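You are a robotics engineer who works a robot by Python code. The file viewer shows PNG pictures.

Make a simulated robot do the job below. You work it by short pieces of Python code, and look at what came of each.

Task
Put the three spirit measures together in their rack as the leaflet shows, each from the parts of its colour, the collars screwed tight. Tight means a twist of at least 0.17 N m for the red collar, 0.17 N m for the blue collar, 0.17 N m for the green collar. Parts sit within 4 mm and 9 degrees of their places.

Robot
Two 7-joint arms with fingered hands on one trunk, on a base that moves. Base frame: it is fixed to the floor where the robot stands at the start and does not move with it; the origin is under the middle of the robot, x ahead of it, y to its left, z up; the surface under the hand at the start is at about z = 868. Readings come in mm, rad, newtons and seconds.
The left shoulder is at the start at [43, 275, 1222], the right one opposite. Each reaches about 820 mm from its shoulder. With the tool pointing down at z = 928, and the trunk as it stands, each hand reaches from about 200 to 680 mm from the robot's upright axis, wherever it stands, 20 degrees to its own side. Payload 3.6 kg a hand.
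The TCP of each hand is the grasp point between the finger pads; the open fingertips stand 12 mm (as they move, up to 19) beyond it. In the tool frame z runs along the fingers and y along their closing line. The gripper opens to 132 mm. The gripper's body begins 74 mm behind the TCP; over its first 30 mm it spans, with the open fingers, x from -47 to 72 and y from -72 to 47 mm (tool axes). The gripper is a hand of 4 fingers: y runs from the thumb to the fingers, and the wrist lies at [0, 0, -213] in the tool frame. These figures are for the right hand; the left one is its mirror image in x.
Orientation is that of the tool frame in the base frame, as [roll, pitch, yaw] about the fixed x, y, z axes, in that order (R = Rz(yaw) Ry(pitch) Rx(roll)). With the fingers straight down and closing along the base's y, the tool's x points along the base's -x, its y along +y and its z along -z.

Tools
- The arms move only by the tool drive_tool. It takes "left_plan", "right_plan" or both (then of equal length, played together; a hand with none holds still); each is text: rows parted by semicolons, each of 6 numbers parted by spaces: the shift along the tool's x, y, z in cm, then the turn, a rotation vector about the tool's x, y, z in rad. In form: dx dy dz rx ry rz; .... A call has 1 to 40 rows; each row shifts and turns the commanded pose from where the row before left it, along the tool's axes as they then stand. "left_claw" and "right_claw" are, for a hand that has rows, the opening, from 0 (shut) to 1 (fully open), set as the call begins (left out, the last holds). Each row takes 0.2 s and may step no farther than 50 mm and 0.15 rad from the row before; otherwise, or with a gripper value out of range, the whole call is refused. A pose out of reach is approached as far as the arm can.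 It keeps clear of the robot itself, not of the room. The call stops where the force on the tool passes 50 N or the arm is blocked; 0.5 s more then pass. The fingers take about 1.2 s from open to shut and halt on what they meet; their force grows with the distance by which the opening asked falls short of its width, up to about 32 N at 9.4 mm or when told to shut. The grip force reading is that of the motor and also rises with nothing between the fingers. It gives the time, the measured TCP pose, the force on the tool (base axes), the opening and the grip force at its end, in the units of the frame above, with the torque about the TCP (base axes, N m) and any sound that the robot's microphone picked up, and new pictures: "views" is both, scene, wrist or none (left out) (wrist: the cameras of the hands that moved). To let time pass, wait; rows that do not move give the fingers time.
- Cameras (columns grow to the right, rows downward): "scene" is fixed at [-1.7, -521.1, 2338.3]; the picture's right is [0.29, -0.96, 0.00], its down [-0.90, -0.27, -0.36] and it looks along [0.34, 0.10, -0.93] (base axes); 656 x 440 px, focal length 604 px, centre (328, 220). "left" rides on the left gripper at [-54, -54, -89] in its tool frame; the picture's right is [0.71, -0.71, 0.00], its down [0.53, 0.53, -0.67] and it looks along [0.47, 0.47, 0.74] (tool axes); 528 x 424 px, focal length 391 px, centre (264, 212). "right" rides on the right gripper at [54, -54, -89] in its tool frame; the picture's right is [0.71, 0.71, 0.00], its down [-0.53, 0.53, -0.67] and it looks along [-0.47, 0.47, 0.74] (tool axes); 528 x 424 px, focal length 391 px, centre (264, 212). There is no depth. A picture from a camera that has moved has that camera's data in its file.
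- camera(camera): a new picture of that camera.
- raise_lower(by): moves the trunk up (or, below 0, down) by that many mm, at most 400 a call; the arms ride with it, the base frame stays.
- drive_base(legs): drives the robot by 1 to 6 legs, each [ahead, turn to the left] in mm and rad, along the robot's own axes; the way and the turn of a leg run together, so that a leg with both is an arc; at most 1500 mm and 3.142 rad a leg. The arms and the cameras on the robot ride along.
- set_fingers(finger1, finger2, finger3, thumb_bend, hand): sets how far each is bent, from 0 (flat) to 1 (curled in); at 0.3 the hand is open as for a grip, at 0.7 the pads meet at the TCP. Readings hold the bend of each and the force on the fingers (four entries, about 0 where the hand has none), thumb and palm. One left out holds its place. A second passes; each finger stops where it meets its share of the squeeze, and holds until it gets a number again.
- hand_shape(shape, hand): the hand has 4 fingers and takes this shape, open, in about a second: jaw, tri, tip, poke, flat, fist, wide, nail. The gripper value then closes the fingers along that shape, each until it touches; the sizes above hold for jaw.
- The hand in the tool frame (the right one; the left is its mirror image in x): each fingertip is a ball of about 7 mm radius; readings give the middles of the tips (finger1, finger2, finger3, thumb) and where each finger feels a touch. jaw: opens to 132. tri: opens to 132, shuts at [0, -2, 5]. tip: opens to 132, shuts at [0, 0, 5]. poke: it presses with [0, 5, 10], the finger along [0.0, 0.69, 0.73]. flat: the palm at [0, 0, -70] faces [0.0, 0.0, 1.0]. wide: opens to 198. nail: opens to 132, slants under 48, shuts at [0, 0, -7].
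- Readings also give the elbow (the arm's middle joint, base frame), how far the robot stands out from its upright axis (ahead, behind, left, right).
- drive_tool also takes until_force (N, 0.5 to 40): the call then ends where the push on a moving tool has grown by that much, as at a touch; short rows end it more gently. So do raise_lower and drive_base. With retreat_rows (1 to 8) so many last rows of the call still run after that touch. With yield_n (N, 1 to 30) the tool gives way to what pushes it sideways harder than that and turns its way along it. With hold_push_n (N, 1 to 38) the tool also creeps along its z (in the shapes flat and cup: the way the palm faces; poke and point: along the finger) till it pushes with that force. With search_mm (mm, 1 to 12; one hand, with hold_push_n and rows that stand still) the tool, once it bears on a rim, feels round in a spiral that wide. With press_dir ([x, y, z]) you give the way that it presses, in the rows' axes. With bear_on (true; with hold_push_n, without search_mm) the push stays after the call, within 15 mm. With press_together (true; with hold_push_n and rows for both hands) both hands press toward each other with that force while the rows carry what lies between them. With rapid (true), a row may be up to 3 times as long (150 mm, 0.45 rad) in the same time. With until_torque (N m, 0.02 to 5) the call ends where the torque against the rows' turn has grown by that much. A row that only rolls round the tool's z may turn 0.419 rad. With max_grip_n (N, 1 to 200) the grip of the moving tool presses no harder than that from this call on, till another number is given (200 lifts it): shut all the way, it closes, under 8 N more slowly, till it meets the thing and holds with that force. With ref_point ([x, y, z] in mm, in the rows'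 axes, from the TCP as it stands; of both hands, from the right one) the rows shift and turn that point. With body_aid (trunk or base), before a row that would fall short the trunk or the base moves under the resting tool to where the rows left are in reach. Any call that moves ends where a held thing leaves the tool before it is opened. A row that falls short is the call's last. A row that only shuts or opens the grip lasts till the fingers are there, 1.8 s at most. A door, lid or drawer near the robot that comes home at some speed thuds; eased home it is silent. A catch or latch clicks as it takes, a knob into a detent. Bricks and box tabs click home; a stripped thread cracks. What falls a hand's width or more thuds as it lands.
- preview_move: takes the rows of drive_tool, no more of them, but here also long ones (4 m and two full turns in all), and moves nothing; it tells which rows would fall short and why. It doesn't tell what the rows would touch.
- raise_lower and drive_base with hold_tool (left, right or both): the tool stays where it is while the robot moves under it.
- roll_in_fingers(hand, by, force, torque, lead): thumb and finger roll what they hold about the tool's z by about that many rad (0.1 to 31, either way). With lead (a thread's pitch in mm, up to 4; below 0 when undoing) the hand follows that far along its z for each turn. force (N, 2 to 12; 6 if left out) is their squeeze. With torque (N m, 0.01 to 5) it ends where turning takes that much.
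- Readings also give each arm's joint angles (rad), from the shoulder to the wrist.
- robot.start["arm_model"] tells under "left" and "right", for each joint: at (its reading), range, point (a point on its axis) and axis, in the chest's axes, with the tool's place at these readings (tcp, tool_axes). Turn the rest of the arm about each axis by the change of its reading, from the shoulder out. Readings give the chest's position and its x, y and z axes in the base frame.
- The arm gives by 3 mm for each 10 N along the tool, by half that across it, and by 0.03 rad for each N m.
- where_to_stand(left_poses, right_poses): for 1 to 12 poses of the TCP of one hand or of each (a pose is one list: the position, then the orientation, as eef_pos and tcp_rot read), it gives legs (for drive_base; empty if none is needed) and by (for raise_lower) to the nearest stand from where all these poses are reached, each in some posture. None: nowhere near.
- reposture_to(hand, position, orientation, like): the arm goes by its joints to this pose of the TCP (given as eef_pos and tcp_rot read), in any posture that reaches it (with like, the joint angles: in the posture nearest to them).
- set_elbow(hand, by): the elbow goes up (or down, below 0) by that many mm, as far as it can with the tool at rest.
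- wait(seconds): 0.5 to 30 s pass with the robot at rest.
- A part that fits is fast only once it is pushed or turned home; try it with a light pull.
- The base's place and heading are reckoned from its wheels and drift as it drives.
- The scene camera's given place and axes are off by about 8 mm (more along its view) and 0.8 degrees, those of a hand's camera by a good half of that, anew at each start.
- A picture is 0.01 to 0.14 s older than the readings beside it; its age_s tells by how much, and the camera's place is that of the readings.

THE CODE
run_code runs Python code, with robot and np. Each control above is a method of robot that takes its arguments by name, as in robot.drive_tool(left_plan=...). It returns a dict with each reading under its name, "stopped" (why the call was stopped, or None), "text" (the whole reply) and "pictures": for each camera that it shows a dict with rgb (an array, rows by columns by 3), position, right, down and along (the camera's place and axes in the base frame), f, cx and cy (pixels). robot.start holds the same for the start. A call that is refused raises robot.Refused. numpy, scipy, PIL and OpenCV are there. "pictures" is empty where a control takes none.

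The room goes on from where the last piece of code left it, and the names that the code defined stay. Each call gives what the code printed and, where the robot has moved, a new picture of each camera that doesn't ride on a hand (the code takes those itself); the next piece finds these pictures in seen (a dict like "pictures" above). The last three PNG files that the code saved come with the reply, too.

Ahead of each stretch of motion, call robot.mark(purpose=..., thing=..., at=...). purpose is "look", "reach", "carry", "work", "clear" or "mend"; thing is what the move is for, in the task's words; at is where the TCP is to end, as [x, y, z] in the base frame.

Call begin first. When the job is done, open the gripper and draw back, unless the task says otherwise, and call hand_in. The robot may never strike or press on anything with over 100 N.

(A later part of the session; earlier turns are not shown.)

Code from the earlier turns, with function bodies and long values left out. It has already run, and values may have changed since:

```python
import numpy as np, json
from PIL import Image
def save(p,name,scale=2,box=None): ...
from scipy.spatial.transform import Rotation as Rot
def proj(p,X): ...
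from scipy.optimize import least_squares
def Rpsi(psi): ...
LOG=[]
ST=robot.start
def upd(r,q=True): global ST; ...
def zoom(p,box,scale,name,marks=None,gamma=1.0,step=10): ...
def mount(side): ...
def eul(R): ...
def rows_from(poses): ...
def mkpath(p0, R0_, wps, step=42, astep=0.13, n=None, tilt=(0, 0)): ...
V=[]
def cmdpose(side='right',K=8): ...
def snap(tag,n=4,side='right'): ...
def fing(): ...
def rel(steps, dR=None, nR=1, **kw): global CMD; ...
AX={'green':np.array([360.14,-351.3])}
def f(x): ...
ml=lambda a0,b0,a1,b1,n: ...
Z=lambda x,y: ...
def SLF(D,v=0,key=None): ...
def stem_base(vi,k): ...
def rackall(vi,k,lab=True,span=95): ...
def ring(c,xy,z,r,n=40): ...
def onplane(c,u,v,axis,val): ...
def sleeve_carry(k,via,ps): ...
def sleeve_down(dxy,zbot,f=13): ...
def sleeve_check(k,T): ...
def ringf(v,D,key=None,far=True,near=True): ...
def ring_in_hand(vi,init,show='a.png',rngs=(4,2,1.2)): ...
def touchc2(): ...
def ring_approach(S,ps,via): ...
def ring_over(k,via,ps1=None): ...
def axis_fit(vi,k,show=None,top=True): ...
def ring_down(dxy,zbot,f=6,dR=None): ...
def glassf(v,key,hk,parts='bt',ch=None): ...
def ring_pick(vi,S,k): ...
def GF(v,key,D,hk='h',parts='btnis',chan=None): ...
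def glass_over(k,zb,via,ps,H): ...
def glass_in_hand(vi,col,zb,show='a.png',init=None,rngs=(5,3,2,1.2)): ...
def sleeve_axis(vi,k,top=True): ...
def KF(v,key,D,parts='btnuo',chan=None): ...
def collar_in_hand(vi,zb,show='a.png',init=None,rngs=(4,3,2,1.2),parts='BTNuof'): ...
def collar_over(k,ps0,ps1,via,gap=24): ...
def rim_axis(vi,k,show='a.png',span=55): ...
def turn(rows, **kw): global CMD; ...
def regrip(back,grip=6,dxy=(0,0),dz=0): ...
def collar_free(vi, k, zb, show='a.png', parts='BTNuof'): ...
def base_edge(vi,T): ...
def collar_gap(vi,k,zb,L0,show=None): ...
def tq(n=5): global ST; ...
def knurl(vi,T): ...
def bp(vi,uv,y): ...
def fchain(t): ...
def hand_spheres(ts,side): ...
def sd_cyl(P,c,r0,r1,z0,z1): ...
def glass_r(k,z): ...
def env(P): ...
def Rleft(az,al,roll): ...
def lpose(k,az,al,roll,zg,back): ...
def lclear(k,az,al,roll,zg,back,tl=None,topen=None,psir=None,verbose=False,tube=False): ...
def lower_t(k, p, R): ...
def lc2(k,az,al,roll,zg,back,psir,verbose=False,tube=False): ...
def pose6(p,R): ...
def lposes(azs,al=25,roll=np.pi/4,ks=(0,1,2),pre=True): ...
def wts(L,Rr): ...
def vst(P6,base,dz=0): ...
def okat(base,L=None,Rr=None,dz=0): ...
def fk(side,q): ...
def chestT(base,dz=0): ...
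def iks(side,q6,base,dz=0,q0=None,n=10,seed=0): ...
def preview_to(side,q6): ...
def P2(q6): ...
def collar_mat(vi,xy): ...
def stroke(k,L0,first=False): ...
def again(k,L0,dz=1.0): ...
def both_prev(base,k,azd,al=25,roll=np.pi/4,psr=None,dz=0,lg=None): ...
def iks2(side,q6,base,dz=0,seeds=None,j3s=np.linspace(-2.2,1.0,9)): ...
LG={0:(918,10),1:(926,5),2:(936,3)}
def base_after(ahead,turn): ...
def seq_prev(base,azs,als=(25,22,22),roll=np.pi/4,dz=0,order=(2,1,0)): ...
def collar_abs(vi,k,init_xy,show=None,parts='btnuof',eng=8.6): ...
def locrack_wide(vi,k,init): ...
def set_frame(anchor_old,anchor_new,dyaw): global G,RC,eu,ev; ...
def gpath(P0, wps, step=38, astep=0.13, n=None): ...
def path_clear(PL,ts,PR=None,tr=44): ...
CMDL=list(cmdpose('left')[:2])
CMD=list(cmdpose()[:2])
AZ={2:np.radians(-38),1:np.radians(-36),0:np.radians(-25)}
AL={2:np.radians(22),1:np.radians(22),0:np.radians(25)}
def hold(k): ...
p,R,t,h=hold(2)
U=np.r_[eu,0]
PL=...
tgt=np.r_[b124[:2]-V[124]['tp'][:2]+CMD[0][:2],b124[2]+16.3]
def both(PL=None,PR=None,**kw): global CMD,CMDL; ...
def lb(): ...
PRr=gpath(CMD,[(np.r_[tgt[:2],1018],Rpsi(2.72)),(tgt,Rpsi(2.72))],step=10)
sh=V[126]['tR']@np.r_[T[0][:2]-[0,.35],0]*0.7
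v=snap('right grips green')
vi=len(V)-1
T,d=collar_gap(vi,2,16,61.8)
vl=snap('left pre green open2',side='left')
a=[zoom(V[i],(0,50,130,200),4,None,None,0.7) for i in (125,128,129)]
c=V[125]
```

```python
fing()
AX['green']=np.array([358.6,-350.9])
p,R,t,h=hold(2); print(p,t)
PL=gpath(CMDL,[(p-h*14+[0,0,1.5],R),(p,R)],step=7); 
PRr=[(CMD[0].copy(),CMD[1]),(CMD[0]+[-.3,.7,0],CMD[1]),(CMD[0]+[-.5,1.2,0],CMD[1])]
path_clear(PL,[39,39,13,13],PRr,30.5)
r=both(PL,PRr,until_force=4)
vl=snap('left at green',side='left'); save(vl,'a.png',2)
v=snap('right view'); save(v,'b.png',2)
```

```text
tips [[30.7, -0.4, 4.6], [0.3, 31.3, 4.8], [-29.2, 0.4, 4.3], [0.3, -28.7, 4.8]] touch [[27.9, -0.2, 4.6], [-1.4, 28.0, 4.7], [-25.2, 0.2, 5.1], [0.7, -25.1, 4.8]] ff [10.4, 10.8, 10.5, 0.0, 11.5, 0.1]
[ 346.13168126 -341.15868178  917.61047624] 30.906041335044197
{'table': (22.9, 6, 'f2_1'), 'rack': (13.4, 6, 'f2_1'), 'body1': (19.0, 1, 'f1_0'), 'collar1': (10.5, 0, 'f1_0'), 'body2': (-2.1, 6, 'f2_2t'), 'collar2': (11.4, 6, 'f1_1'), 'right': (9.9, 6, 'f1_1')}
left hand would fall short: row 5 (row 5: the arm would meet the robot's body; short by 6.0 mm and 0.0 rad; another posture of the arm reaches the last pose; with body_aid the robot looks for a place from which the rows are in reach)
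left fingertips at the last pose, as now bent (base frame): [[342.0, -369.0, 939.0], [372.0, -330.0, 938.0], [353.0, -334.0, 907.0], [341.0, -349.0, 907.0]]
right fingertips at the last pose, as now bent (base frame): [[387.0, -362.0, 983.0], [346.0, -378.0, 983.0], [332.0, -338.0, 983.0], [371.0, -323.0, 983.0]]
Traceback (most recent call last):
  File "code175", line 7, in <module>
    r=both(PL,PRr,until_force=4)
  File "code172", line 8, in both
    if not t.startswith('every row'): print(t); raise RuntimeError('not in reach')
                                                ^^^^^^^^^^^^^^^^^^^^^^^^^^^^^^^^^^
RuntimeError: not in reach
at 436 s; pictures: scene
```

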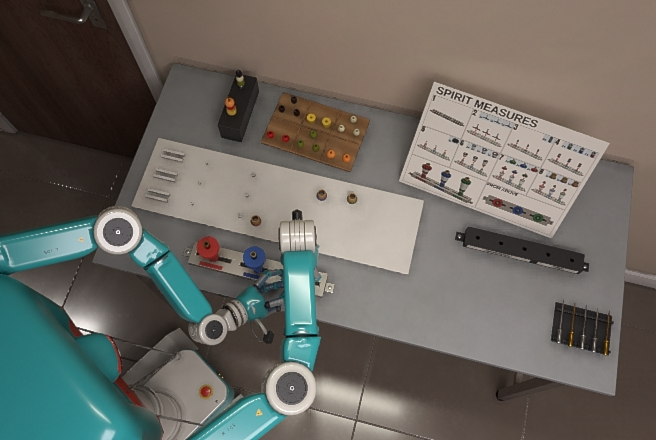

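```python
for azd in(-38,-42,-46):
  for ald in(22,27):
    p,R,t=lpose(2,np.radians(azd),np.radians(ald),np.pi/4,935,5); h=np.array([np.cos(np.radians(azd)),np.sin(np.radians(azd)),0])
    PL=gpath(CMDL,[(p-h*16+[0,0,1.5],R),(p,R)],step=7,astep=.05)
    PX=PL+[(p+h*4,R)]
    t_=robot.preview_move(left_plan=rows_from(PX))['text'].split('\n')[0][:130]
    print(azd,ald,len(PL)-1,t_); path_clear(PL,[39,39,13,13],PRr,30.5)
```

```text
-38 22 6 left hand would fall short: row 6, 7 (row 6: the arm would meet the robot's body; short by 3.0 mm and 0.0 rad; another posture of 
{'table': (22.4, 6, 'f2_1'), 'rack': (12.9, 6, 'f2_1'), 'body1': (18.8, 1, 'f1_0'), 'collar1': (10.5, 0, 'f1_0'), 'body2': (-0.6, 6, 'f3_2t'), 'collar2': (12.5, 6, 'f0_1'), 'right': (11.2, 6, 'f1_1')}
-38 27 6 every row is in reach
{'table': (24.9, 6, 'f2_1'), 'rack': (15.4, 6, 'f2_1'), 'body1': (19.0, 0, 'f1_0'), 'collar1': (10.5, 0, 'f1_0'), 'body2': (-0.1, 6, 'f2_2t'), 'collar2': (10.6, 6, 'f1_1'), 'right': (8.9, 6, 'f1_1')}
-42 22 6 every row is in reach
{'table': (22.4, 6, 'f2_1'), 'rack': (12.9, 6, 'f2_1'), 'body1': (15.2, 6, 'palm'), 'collar1': (9.6, 1, 'f1_0'), 'body2': (-0.6, 6, 'f2_2t'), 'collar2': (12.5, 6, 'f1_1'), 'right': (10.3, 6, 'f1_1')}
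-42 27 6 every row is in reach
{'table': (24.9, 6, 'f2_1'), 'rack': (15.4, 6, 'f2_1'), 'body1': (13.5, 6, 'palm'), 'collar1': (8.4, 6, 'palm'), 'body2': (-0.1, 6, 'f2_2t'), 'collar2': (10.6, 6, 'f1_1'), 'right': (8.0, 6, 'f1_1')}
-46 22 7 every row is in reach
{'table': (22.4, 7, 'f2_1'), 'rack': (12.9, 7, 'f2_1'), 'body1': (8.4, 7, 'palm'), 'collar1': (3.9, 6, 'palm'), 'body2': (-0.6, 7, 'f2_2t'), 'collar2': (12.5, 7, 'f1_1'), 'right': (9.6, 7, 'f1_1')}
-46 27 7 every row is in reach
{'table': (24.9, 7, 'f3_1'), 'rack': (15.4, 7, 'f2_1'), 'body1': (6.9, 7, 'palm'), 'collar1': (1.8, 7, 'palm'), 'body2': (-0.1, 7, 'f2_2t'), 'collar2': (10.6, 7, 'f0_1'), 'right': (7.0, 7, 'f1_1')}
at 436 s; pictures: scene
```

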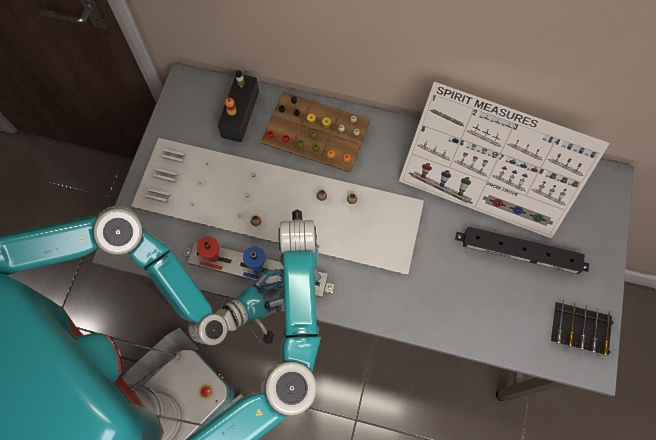

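```python
AZ[2]=np.radians(-40); AL[2]=np.radians(26); LG[2]=(935,6)
p,R,t,h=hold(2); print(p,t)
PL=gpath(CMDL,[(p-h*16+[0,0,1.5],R),(p,R)],step=7,astep=.05)
path_clear(PL,[39,39,13,13],PRr,30.5)
r=both(PL,PRr,until_force=4)
vl=snap('left at green',side='left'); save(vl,'a.png',2)
v=snap('right view'); save(v,'b.png',2)
```

```text
[ 343.47526003 -338.20883627  918.22659527] 29.84101716207417
{'table': (24.6, 6, 'f2_1'), 'rack': (15.1, 6, 'f2_1'), 'body1': (17.5, 6, 'palm'), 'collar1': (10.2, 1, 'f1_0'), 'body2': (0.2, 6, 'f2_2t'), 'collar2': (11.2, 6, 'f1_1'), 'right': (9.1, 6, 'f1_1')}
t 438.1 stop None | pos [358.3, -349.0, 986.7] tilt [-0.0026 -0.002 ] psi 2.7176 | F [0.6, -1.2, 0.8] T [-0.03, -0.05, 0.06] w 47.0 gf 11.8
 L pos [342.2, -337.9, 918.2] F [0.8, 0.6, 0.3] T [-0.01, -0.06, -0.02] w 26.3 bend [0.5, 0.5, 0.66, 0.66] ff [0.0, 0.0, 0.1, 0.0, 0.0, 0.0] 
   tips [[-38.8, 0.2, 5.3], [0.6, 38.3, 5.6], [12.7, 0.5, 5.0], [0.2, -12.7, 5.1]] touch None q [1.587, -0.054, -1.864, 1.222, -2.742, 1.161, -0.323] heard None
view 130 left at green tool [ 343.25 -338.71  920.03] [ 0.9649 -0.6832  4.4304] err [-15.57  10.91 -68.02]
view 131 right view tool [ 357.71 -349.5   987.06] [-0.0021 -0.0021  2.7169] err [-1.12  0.12 -0.98]
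at 438 s; pictures: scene, a.png, b.png
```

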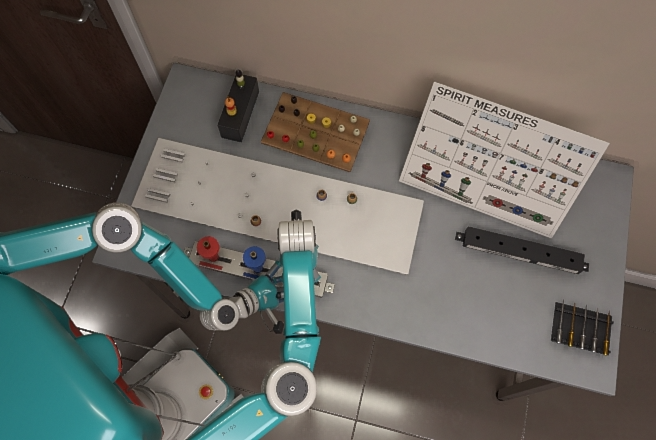

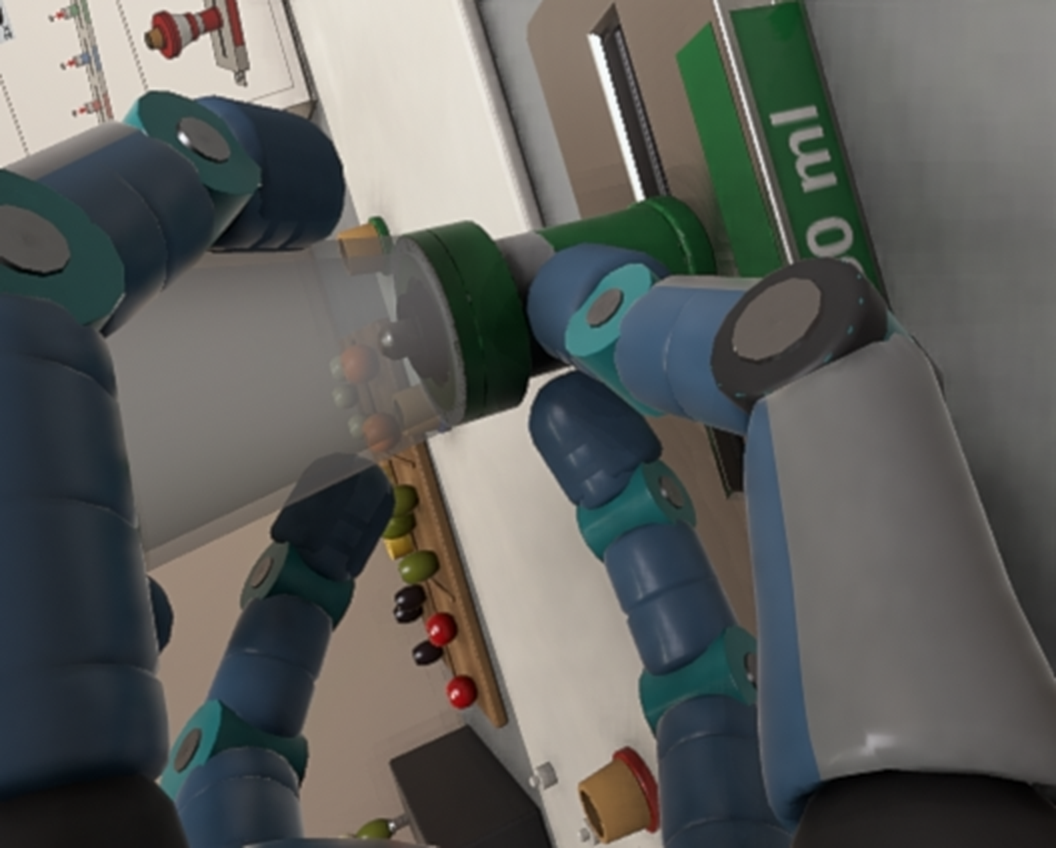

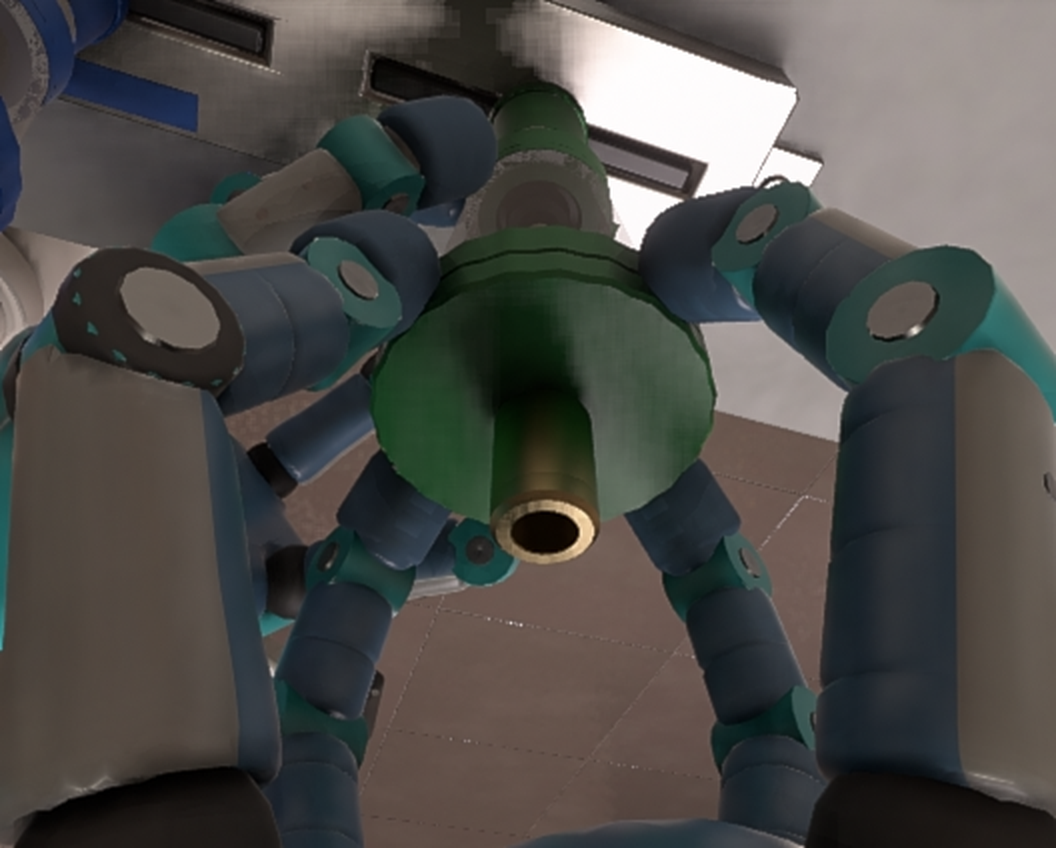

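```python
robot.mark(purpose='work',thing='green glass and collar',at=[358.5,-350,987])
r=upd(robot.set_fingers(finger1=0.7,finger2=0.7,hand='left')); lb()
for _ in range(3):
    if min(r['left_finger forces'][:2])>7: break
    r=upd(robot.wait(seconds=0.5)); lb()
vl=snap('left holds green',side='left'); save(vl,'a.png',2)
```

```text
t 439.4 stop None | pos [358.3, -349.2, 986.5] tilt [-0.0026 -0.002 ] psi 2.7176 | F [0.5, -0.5, 0.9] T [-0.01, -0.03, 0.03] w 47.2 gf 12.1
 L pos [342.4, -337.7, 918.2] F [-1.0, 0.9, 1.2] T [-0.01, 0.02, 0.04] w 19.2 bend [0.54, 0.53, 0.66, 0.66] ff [0.3, 0.9, 0.0, 0.0, 0.0, 0.1] 
   tips [[-30.9, -0.2, 7.7], [0.2, 33.3, 7.9], [12.7, 0.5, 5.0], [0.2, -12.7, 5.1]] touch [[-28.3, 4.9, 7.5], [-3.5, 30.2, 8.3], None, None] q [1.587, -0.054, -1.864, 1.222, -2.742, 1.162, -0.323] heard None
t 439.9 stop None | pos [358.3, -349.2, 986.5] tilt [-0.0026 -0.002 ] psi 2.7166 | F [1.0, -1.0, 0.7] T [-0.03, -0.06, 0.02] w 47.2 gf 12.4
 L pos [342.0, -337.7, 918.4] F [-0.1, 0.0, 1.1] T [-0.02, -0.02, 0.0] w 18.0 bend [0.55, 0.53, 0.66, 0.66] ff [1.2, 1.5, 0.0, 0.0, 0.0, 0.0] 
   tips [[-29.8, 0.0, 10.2], [0.2, 32.7, 10.0], [12.7, 0.5, 5.0], [0.2, -12.7, 5.1]] touch [[-26.2, 4.3, 10.9], [-3.9, 29.0, 9.6], None, None] q [1.587, -0.054, -1.864, 1.223, -2.744, 1.162, -0.321] heard None
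t 440.4 stop None | pos [358.4, -349.2, 986.4] tilt [-0.0026 -0.002 ] psi 2.7166 | F [1.7, -0.8, -0.1] T [-0.01, -0.03, 0.04] w 47.2 gf 12.0
 L pos [342.1, -338.0, 918.4] F [-1.0, 1.4, 1.2] T [-0.07, 0.0, -0.01] w 17.3 bend [0.55, 0.52, 0.66, 0.66] ff [2.2, 2.0, 0.1, 0.0, 0.0, 0.1] 
   tips [[-29.0, 0.3, 11.6], [-0.2, 32.6, 11.2], [12.7, 0.5, 5.0], [0.2, -12.7, 5.1]] touch [[-25.9, 4.1, 11.5], [-3.4, 29.4, 10.4], None, None] q [1.587, -0.056, -1.864, 1.222, -2.744, 1.162, -0.321] heard None
t 440.9 stop None | pos [358.4, -349.1, 986.4] tilt [-0.0026 -0.002 ] psi 2.7166 | F [1.7, -0.8, 0.6] T [-0.03, -0.07, 0.03] w 47.2 gf 12.1
 L pos [342.2, -338.0, 918.2] F [-1.2, 0.6, 2.4] T [-0.01, -0.02, -0.01] w 17.3 bend [0.55, 0.52, 0.66, 0.66] ff [2.1, 1.9, 0.0, 0.0, 0.0, 0.0] 
   tips [[-29.0, 0.3, 11.6], [-0.2, 32.6, 11.2], [12.7, 0.5, 5.0], [0.2, -12.7, 5.1]] touch [[-26.8, 3.7, 10.8], [-3.7, 28.9, 10.2], None, None] q [1.587, -0.056, -1.866, 1.222, -2.744, 1.161, -0.321] heard None
view 132 left holds green tool [ 343.11 -338.72  920.05] [ 0.967  -0.6843  4.4286] err [-15.72  10.9  -67.99]
at 441 s; pictures: scene, a.png
```

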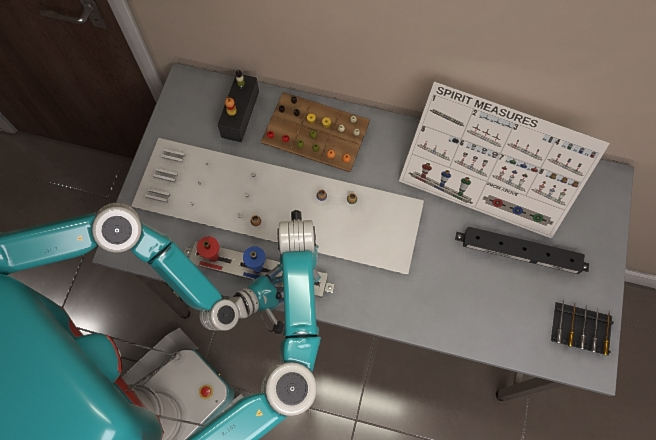

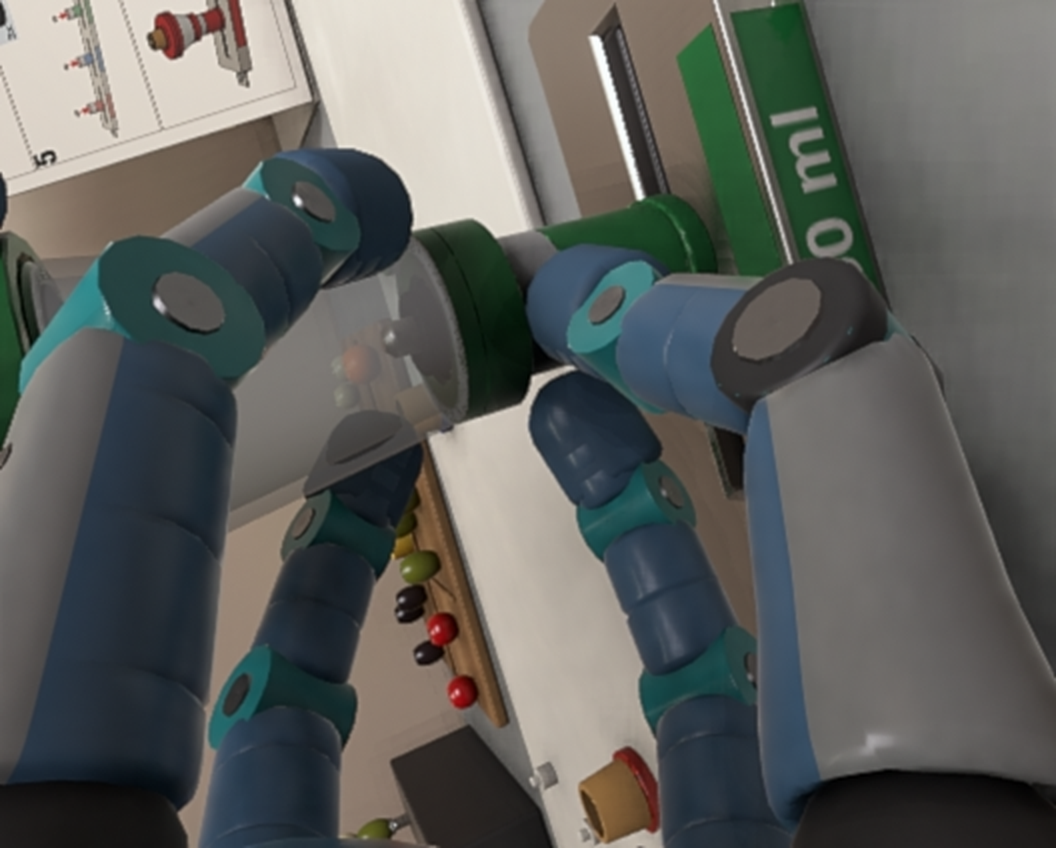

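```python
r=upd(robot.set_fingers(finger1=1.0,finger2=1.0,hand='left')); lb()
last=0
for _ in range(6):
    f=np.mean(r['left_finger forces'][:2])
    if f>9 or f<last+0.25: break
    last=f; r=upd(robot.wait(seconds=0.5)); lb()
vl=snap('left holds green',side='left'); save(vl,'a.png',2)
```

```text
t 442.2 stop None | pos [358.3, -349.1, 986.5] tilt [-0.0026 -0.002 ] psi 2.7166 | F [0.9, 0.4, -0.3] T [0.0, -0.04, 0.02] w 47.2 gf 11.9
 L pos [342.5, -338.2, 918.2] F [-0.8, -0.5, 1.6] T [-0.04, 0.0, 0.0] w 16.3 bend [0.55, 0.53, 0.66, 0.66] ff [4.4, 4.0, 0.0, 0.0, 0.0, 0.0] 
   tips [[-27.6, 0.3, 10.9], [-0.2, 32.2, 10.8], [12.7, 0.5, 5.0], [0.2, -12.7, 5.1]] touch [[-25.4, 4.6, 10.5], [-2.4, 28.8, 10.0], None, None] q [1.587, -0.056, -1.864, 1.22, -2.744, 1.159, -0.323] heard None
t 442.7 stop None | pos [358.3, -349.1, 986.5] tilt [-0.0036 -0.002 ] psi 2.7166 | F [0.1, -0.3, -0.3] T [0.03, -0.05, 0.02] w 47.2 gf 12.1
 L pos [342.5, -338.2, 918.1] F [-0.1, -1.5, 1.8] T [-0.05, 0.02, -0.01] w 16.3 bend [0.55, 0.53, 0.66, 0.66] ff [4.3, 4.0, 0.0, 0.1, 0.0, 0.0] 
   tips [[-27.6, 0.3, 10.9], [-0.2, 32.2, 10.8], [12.7, 0.5, 5.0], [0.2, -12.7, 5.1]] touch [[-25.6, 4.6, 9.9], [-2.8, 28.8, 10.0], None, None] q [1.587, -0.056, -1.864, 1.22, -2.744, 1.159, -0.323] heard None
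view 133 left holds green tool [ 343.49 -338.9   919.9 ] [ 0.9662 -0.6841  4.4291] err [-15.34  10.72 -68.14]
at 443 s; pictures: scene, a.png
```

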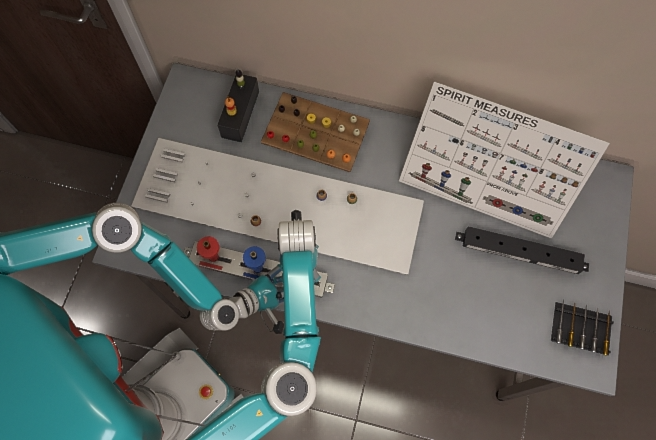

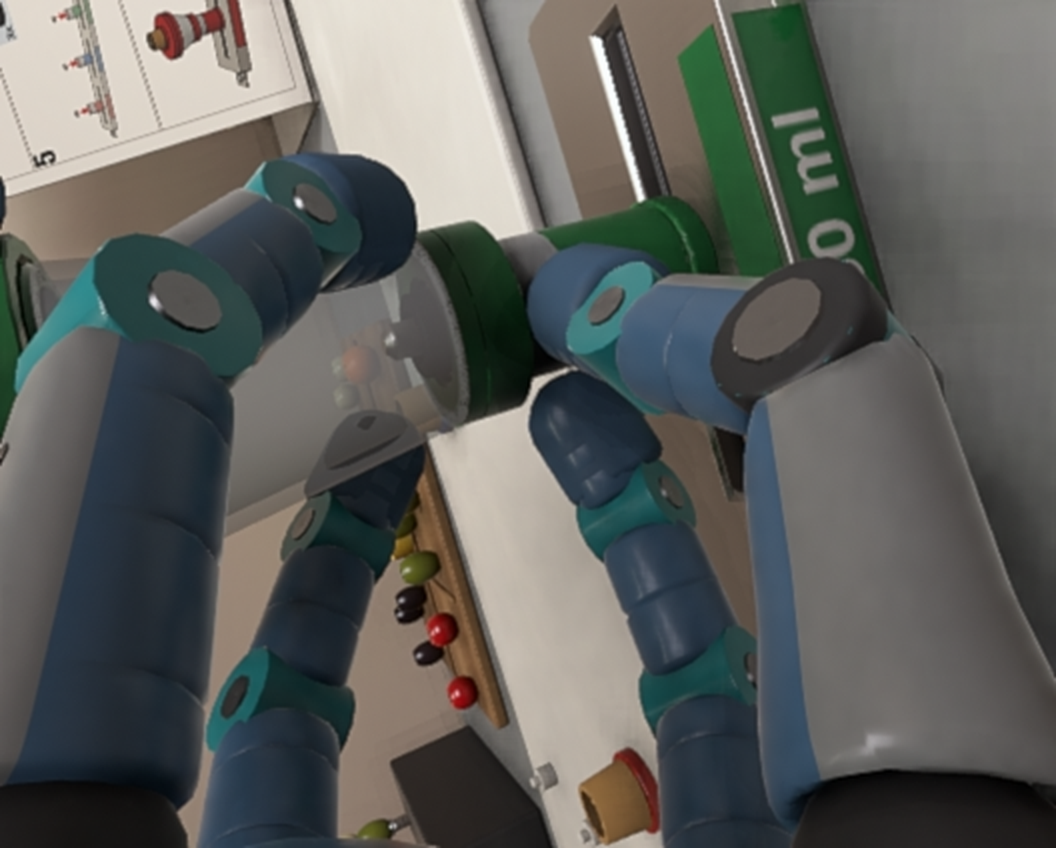

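```python
r=upd(robot.drive_tool(left_plan='0 0 0 0 0 0',max_grip_n=32)); lb()
if np.mean(r['left_finger forces'][:2])<7:
    r=upd(robot.set_fingers(finger1=1.0,finger2=1.0,hand='left')); lb()
vl=snap('left holds green',side='left'); save(vl,'a.png',2)
```

```text
t 443.4 stop None | pos [358.3, -349.1, 986.5] tilt [-0.0036 -0.002 ] psi 2.7166 | F [0.8, -1.1, 0.5] T [-0.01, -0.03, 0.02] w 47.2 gf 12.0
 L pos [342.5, -338.2, 918.1] F [-1.0, -0.8, 1.1] T [0.0, 0.0, -0.02] w 16.3 bend [0.55, 0.53, 0.66, 0.66] ff [4.2, 4.0, 0.1, 0.0, 0.0, 0.0] 
   tips [[-27.6, 0.3, 10.9], [-0.2, 32.2, 10.8], [12.7, 0.5, 5.0], [0.2, -12.7, 5.1]] touch [[-25.7, 4.0, 10.0], [-2.9, 28.7, 9.2], None, None] q [1.587, -0.056, -1.864, 1.22, -2.744, 1.159, -0.323] heard None
t 444.7 stop None | pos [358.2, -349.1, 986.5] tilt [-0.0036 -0.002 ] psi 2.7176 | F [1.1, 0.0, -0.6] T [0.01, -0.08, 0.0] w 47.2 gf 11.7
 L pos [342.5, -338.2, 918.3] F [0.0, -0.2, 2.6] T [-0.04, 0.0, -0.04] w 15.8 bend [0.56, 0.54, 0.66, 0.66] ff [9.2, 9.2, 0.0, 0.0, 0.1, 0.1] 
   tips [[-27.7, -0.3, 10.5], [0.1, 30.6, 10.2], [12.7, 0.5, 5.0], [0.2, -12.7, 5.1]] touch [[-24.5, 3.3, 10.4], [-2.8, 28.3, 10.0], None, None] q [1.587, -0.054, -1.864, 1.22, -2.744, 1.159, -0.321] heard None
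view 134 left holds green tool [ 343.87 -338.85  920.62] [ 0.967  -0.6879  4.4286] err [-14.96  10.77 -67.43]
at 445 s; pictures: scene, a.png
```

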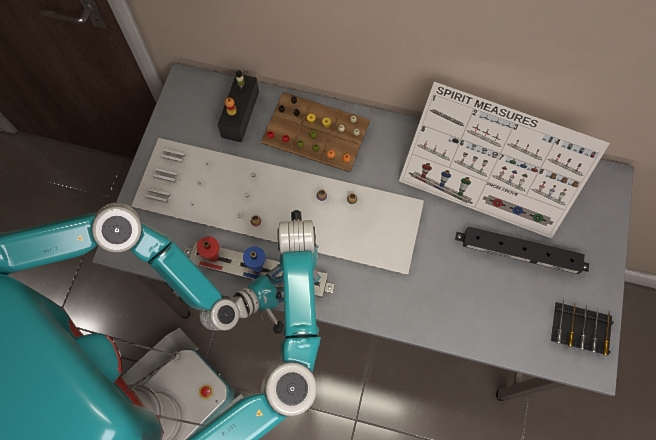

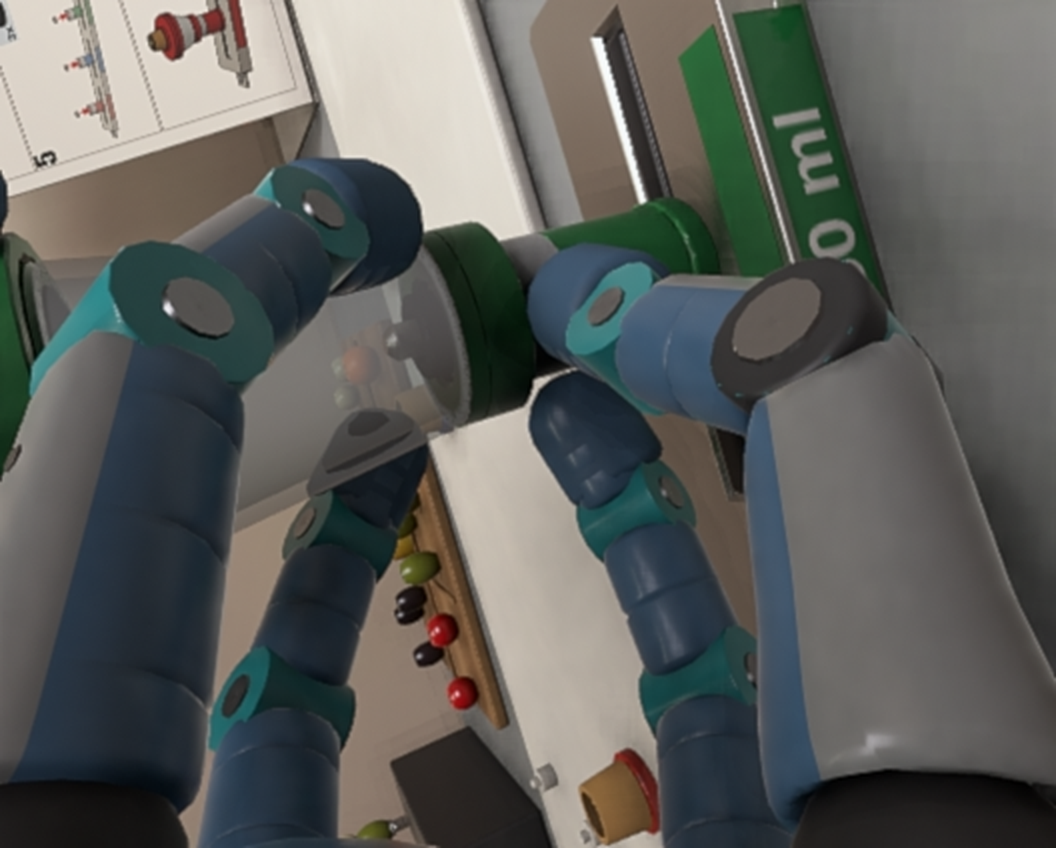

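```python
r=turn([(0,0,0,0.02)]*25,until_torque=0.27); fing(); lb()
v=snap('green tightened'); vi=len(V)-1; T,d=collar_gap(vi,2,15,61.7)
vl=snap('left holds green',side='left'); save(vl,'a.png',2)
```

```text
t 453.4 stop None | pos [358.1, -349.3, 986.4] tilt [-0.0046  0.    ] psi 2.2316 | F [1.1, -0.9, -0.3] T [0.05, -0.05, 0.28] w 47.1 gf 11.6
j7 -0.309 [3.491, -2.618]
tips [[30.6, 0.1, 5.6], [-0.1, 31.0, 3.9], [-27.8, -0.3, 5.6], [0.3, -28.7, 4.8]] touch [[28.0, 0.4, 5.1], [0.5, 26.4, 4.1], [-23.6, 0.7, 5.6], [0.5, -24.6, 4.8]] ff [11.9, 10.6, 7.9, 0.0, 11.6, 0.0]
 L pos [341.8, -339.0, 918.3] F [-2.4, -0.2, 2.4] T [-0.1, 0.02, -0.19] w 13.2 bend [0.58, 0.53, 0.66, 0.66] ff [11.7, 8.7, 0.0, 0.0, 0.0, 0.0] 
   tips [[-24.8, -0.4, 10.3], [0.5, 31.7, 10.6], [12.7, 0.5, 5.0], [0.2, -12.7, 5.1]] touch [[-23.4, 2.4, 11.0], [-3.3, 28.4, 10.5], None, None] q [1.587, -0.052, -1.866, 1.227, -2.749, 1.157, -0.318] heard None
view 135 green tightened tool [ 357.66 -349.45  986.8 ] [-0.0043 -0.001   2.2306] err None
135 [ 3.04  0.24 14.71] [-0.0814  0.0199 -0.9965] {'L': np.float64(52.658), 'k': array([ 0.007, -0.041])} 0.21 [0, 7, 6, 18] engaged 17.74
view 136 left holds green tool [ 340.91 -337.46  919.31] [ 0.9646 -0.6909  4.4237] err None
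at 453 s; pictures: scene, a.png
```

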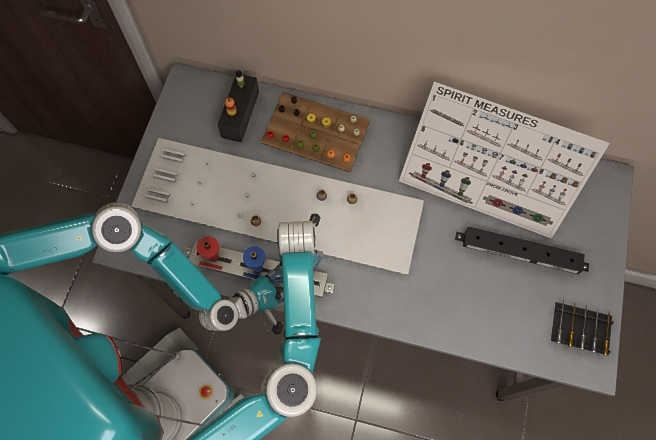

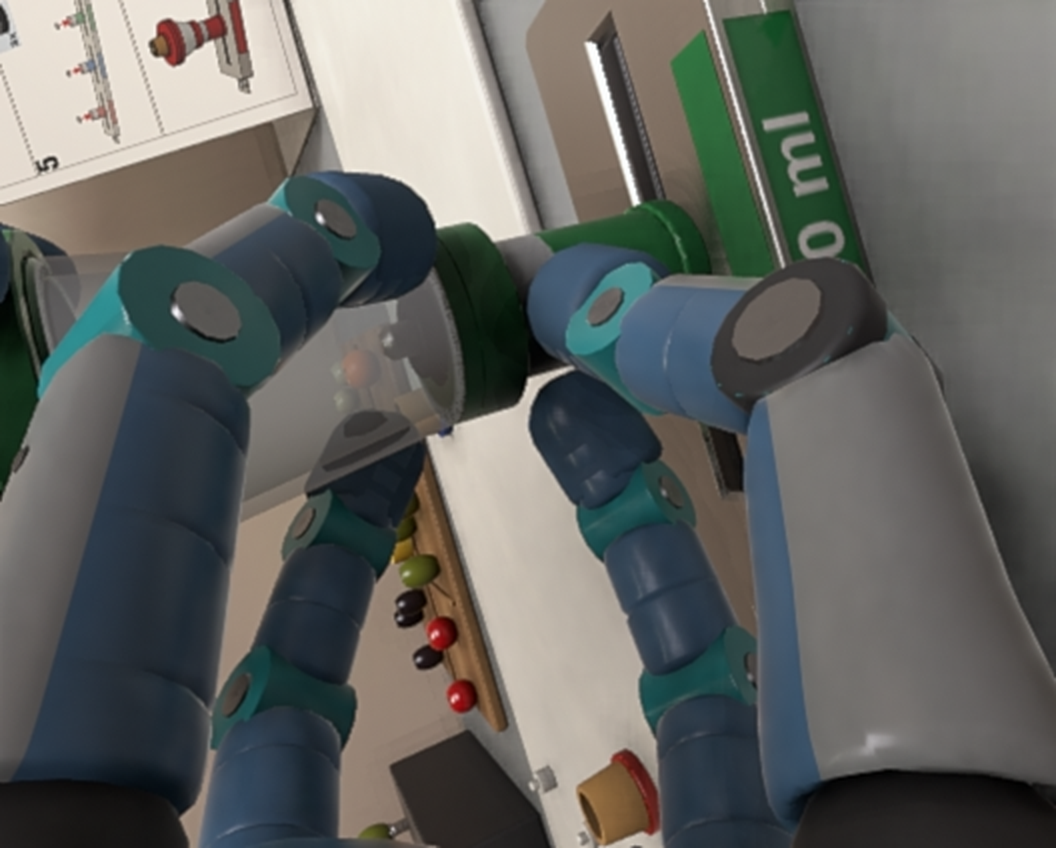

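```python
def tq2(n=3):
    global ST
    ts=[]
    for _ in range(n):
        r=robot.wait(seconds=0.5); ts.append([r['right_wrist_torque'][2],r['left_wrist_torque'][2]])
        if r.get('heard'): print('heard',r['heard'])
    ST=r; ts=np.array(ts); print('right Tz',ts[:,0],'left Tz',ts[:,1],'mean',ts.mean(0).round(3),r['right_mean force'],r['left_mean force']); return ts[:,0].mean()
tq2(3)
print([ (l['time_s'],l['heard']) for l in LOG if l.get('heard')][-6:])
save(V[135],'b.png',2)
```

```text
right Tz [0.23 0.21 0.22] left Tz [-0.18 -0.21 -0.17] mean [ 0.22  -0.187] [1.35, -0.57, 0.22] [-3.41, 0.24, 2.89]
[(117.3, 'snap'), (134.7, 'snap'), (151.5, 'snap'), (227.1, 'snap'), (241.2, 'snap'), (254.9, 'snap')]
at 455 s; pictures: scene, b.png
```

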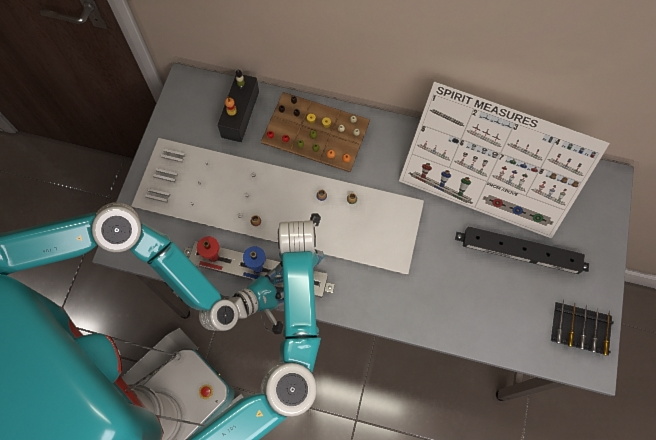

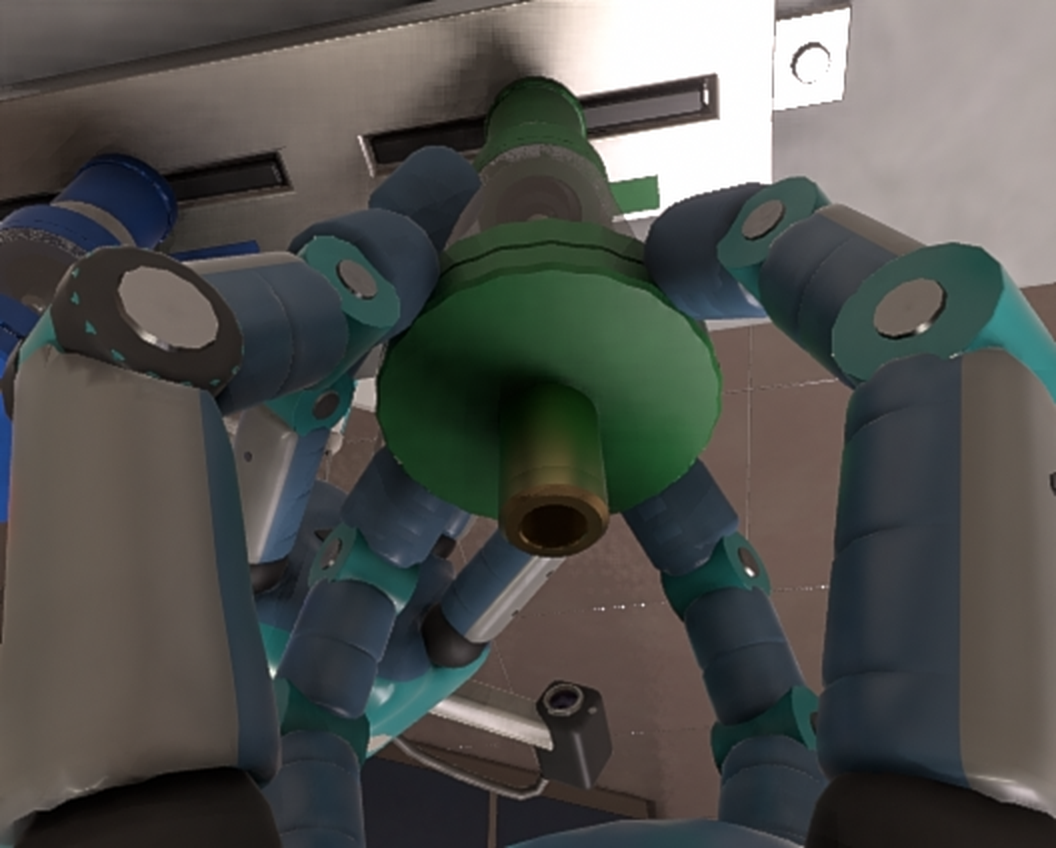

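```python
r=turn([(0,0,0,0.035)]*8,until_torque=0.11); fing(); lb()
tq2(2)
vl=snap('left holds green',side='left'); save(vl,'a.png',2)
```

```text
t 457.9 stop stopped in row 8 (right hand): the torque grew by the amount asked; the commanded pose is now the measured one | pos [358.6, -349.5, 986.3] tilt [-0.0036 -0.004 ] psi 1.9816 | F [0.4, -0.8, 0.5] T [0.04, -0.02, 0.17] w 47.2 gf 11.6
  > stopped in row 8 (right hand): the torque grew by the amount asked; the commanded pose is now the measured one
j7 -0.063 [3.142, -2.967]
tips [[30.6, 0.1, 5.6], [-0.1, 31.0, 3.9], [-27.8, -0.3, 5.6], [0.3, -28.7, 4.8]] touch [[27.0, 0.3, 4.3], [0.5, 28.3, 3.7], [-24.1, -0.5, 4.9], [0.4, -24.9, 5.4]] ff [11.9, 10.8, 7.3, 0.0, 11.3, 0.0]
 L pos [340.8, -337.2, 919.1] F [-1.3, 0.3, 3.0] T [-0.05, 0.02, -0.17] w 12.0 bend [0.58, 0.53, 0.66, 0.66] ff [11.0, 9.2, 0.0, 0.0, 0.0, 0.0] 
   tips [[-23.0, 0.1, 9.0], [0.5, 31.7, 10.6], [12.7, 0.5, 5.0], [0.2, -12.7, 5.1]] touch [[-21.5, 3.6, 11.1], [-2.8, 30.3, 11.4], None, None] q [1.587, -0.047, -1.868, 1.237, -2.758, 1.154, -0.311] heard None
right Tz [0.17 0.16] left Tz [-0.19 -0.19] mean [ 0.165 -0.19 ] [-0.06, 0.33, 1.37] [-1.96, 0.59, 2.66]
view 137 left holds green tool [ 340.26 -337.88  920.22] [ 0.9661 -0.6939  4.4163] err None
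at 459 s; pictures: scene, a.png
```

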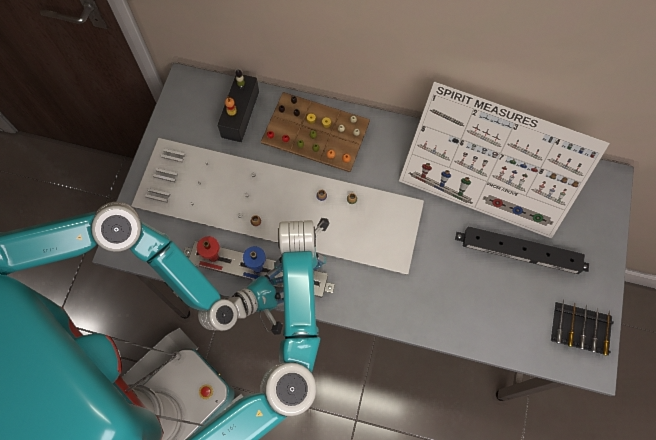

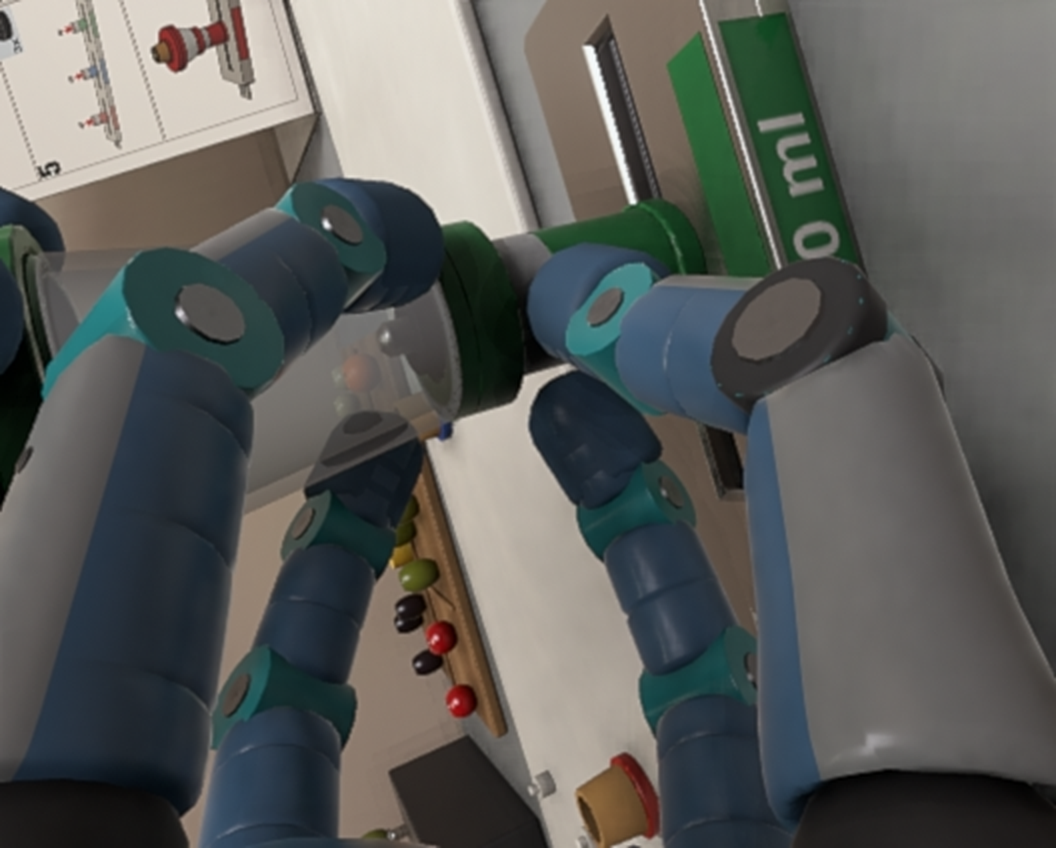

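```python
tcl=dict(position=np.array([-54,-54,-89.]),right=np.array([.7071,-.7071,0]),down=np.array([.525,.525,-.67]),along=np.array([.4737,.4737,.7425]),f=391.,cx=264.,cy=212.)
print(V[125]['cx'],V[125]['f'],mount('left'))
obsL={125:(12.8,(234,327),(386,265)),128:(26.5,(137,277),(308,212)),130:(38.8,(30,240),(203,138))}
t0_,Rm0=mount('left')
def lcam(x):
    R=Rot.from_rotvec(x[3:6]).as_matrix()@Rm0; return dict(position=t0_+x[:3],right=R[:,0],down=R[:,1],along=R[:,2],f=391.,cx=V[125]['cx'],cy=V[125]['cy'])
def res(x):
    r=[]
    for vi,(t,a,b) in obsL.items():
        ch=fchain(t); P=np.array([[-ch[1][0],-11,ch[1][1]],[-ch[2][0],-9,ch[2][1]]]); r.append((proj(lcam(x),P)-(np.array([a,b])-.5)/2).ravel())
    return np.r_[np.concatenate(r)/1.5,x[:3]/4,x[3:]/.008]
s=least_squares(res,np.zeros(6)); print(s.x.round(4),s.fun[:12].round(1))
cl=lcam(s.x)
def bpl(uv,y):
    d=cl['along']+cl['right']*((uv[0]-.5)/2-cl['cx'])/391+cl['down']*((uv[1]-.5)/2-cl['cy'])/391; return cl['position']+d*(y-cl['position'][1])/d[1]
for nm,a,b in(('132 tip -29,11.6',(187,301),(314,201)),('134 tip -27.7,10.5',(198,307),(323,208)),('136 tip -24.8,10.3',(205,311),(334,218)),('137 tip -23,9',(209,313),(343,223)),('128',(137,277),(308,212))):
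    print(nm,bpl(a,-11).round(1),bpl(b,-9).round(1))
print(fchain(27.7),fchain(23))
```

```text
264.0 391.1 (array([-54., -54., -89.]), array([[ 0.70710678,  0.52671964,  0.47176946],
       [-0.70710678,  0.52671964,  0.47176946],
       [ 0.        , -0.66718277,  0.74489406]]))
[ 2.2744  8.1066  8.9033  0.0352  0.0064 -0.0158] [-3.8 -3.9  1.5 -1.6 -1.9  2.1 -0.5 -3.   0.9  2.9  5.2  1.7]
132 tip -29,11.6 [-46.7 -11.  -34.3] [-40.9  -9.   -6.9]
134 tip -27.7,10.5 [-45.9 -11.  -34.2] [-39.8  -9.   -6.8]
136 tip -24.8,10.3 [-45.4 -11.  -34.1] [-38.4  -9.   -7. ]
137 tip -23,9 [-45.1 -11.  -34. ] [-37.4  -9.   -6.6]
128 [-50.  -11.  -35.1] [-41.   -9.   -9.5]
[[ 34.    -80.   ]
 [ 50.524 -36.218]
 [ 42.328  -8.386]
 [ 27.7     5.   ]] [[ 34.    -80.   ]
 [ 48.55  -35.325]
 [ 38.85   -7.775]
 [ 23.      5.   ]]
at 459 s; pictures: none, as the robot has not moved
```

```python
robot.mark(purpose='clear',thing='green glass and collar',at=[358,-350,1030])
CMD=None; CMDL=None
r=rel([(0,0,0)],claw=0.58)
r=upd(robot.set_fingers(finger1=0.5,finger2=0.5,hand='left')); lb()
CMDL=list(cmdpose('left')[:2]); print(CMDL[0])
LG[1]=(926,6); AL[1]=np.radians(24); AZ[1]=np.radians(-34)
p2,R2,t2,h2=hold(2); p,R,t,h=hold(1)
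c0=CMDL[0]
PL=gpath(CMDL,[(c0-h2*22+[0,0,1],CMDL[1]),(c0-h2*42-U*22+[0,0,6],R2),(p-h*42-U*22+[0,0,10],R),(p-h*34+[0,0,4],R)],step=26)
x,y=CMD[0][:2]; p0=eul(CMD[1])[2]; b=AX['blue']; PB=5.1
PRr=mkpath(CMD[0],CMD[1],[(x,y,1012,p0+.35),(x,y+8,1032,p0+.8),(x-2,y+55,1038,p0+1.7),(b[0],b[1]-8,1030,PB-.45),(b[0],b[1],1018,PB)],step=30,astep=.148)
print(len(PL),len(PRr)); path_clear(PL,[38,38,13,13],PRr,45)
n=max(len(PL),len(PRr)); print(robot.preview_move(left_plan=rows_from(PL+[PL[-1]]*(n-len(PL))),right_plan=rows_from(PRr+[PRr[-1]]*(n-len(PRr))))['text'])
vl=snap('left released',side='left'); save(vl,'a.png',2)
```

```text
t 460.4 stop None | pos [358.0, -349.1, 988.2] tilt [-0.0006 -0.003 ] psi 1.9756 | F [-0.2, 0.2, -0.9] T [0.02, -0.01, -0.01] w 76.0 gf 0.1
  > right_mean force: [0.07, 0.16, 0.6]
t 461.4 stop None | pos [358.4, -349.2, 988.6] tilt [-0.0006 -0.003 ] psi 1.9756 | F [0.4, -0.2, -0.1] T [-0.01, -0.01, 0.0] w 76.1 gf 0.0
 L pos [341.5, -339.6, 918.2] F [1.4, 0.8, -1.2] T [0.03, 0.01, 0.02] w 26.2 bend [0.5, 0.5, 0.66, 0.66] ff [0.0, 0.0, 0.0, 0.0, 0.0, 0.0] 
   tips [[-38.7, 0.1, 6.5], [-0.5, 38.8, 6.2], [12.7, 0.5, 5.0], [0.2, -12.7, 5.1]] touch None q [1.587, -0.051, -1.866, 1.23, -2.751, 1.157, -0.318] heard None
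[ 340.64498318 -337.99983992  918.50735807]
10 24
{'table': (19.5, 9, 'f2_1'), 'rack': (13.1, 9, 'f2_1'), 'body0': (27.3, 9, 'f1_1'), 'collar0': (18.5, 9, 'f1_0'), 'body1': (12.6, 5, 'f1_1'), 'collar1': (7.8, 5, 'f1_1'), 'body2': (0.8, 0, 'f1_2t'), 'collar2': (10.9, 0, 'f1_1'), 'right': (-0.2, 0, 'f1_0')}
every row is in reach
left fingertips at the last pose, as now bent (base frame): [[307.0, -241.0, 937.0], [338.0, -194.0, 937.0], [315.0, -201.0, 903.0], [305.0, -216.0, 903.0]]
right fingertips at the last pose, as now bent (base frame): [[336.0, -195.0, 1013.0], [394.0, -221.0, 1013.0], [370.0, -279.0, 1013.0], [311.0, -254.0, 1013.0]]
view 138 left released tool [ 340.98 -337.93  920.88] [ 0.9662 -0.6899  4.4209] err [-18.14  11.42 -65.93]
at 462 s; pictures: scene, a.png
```

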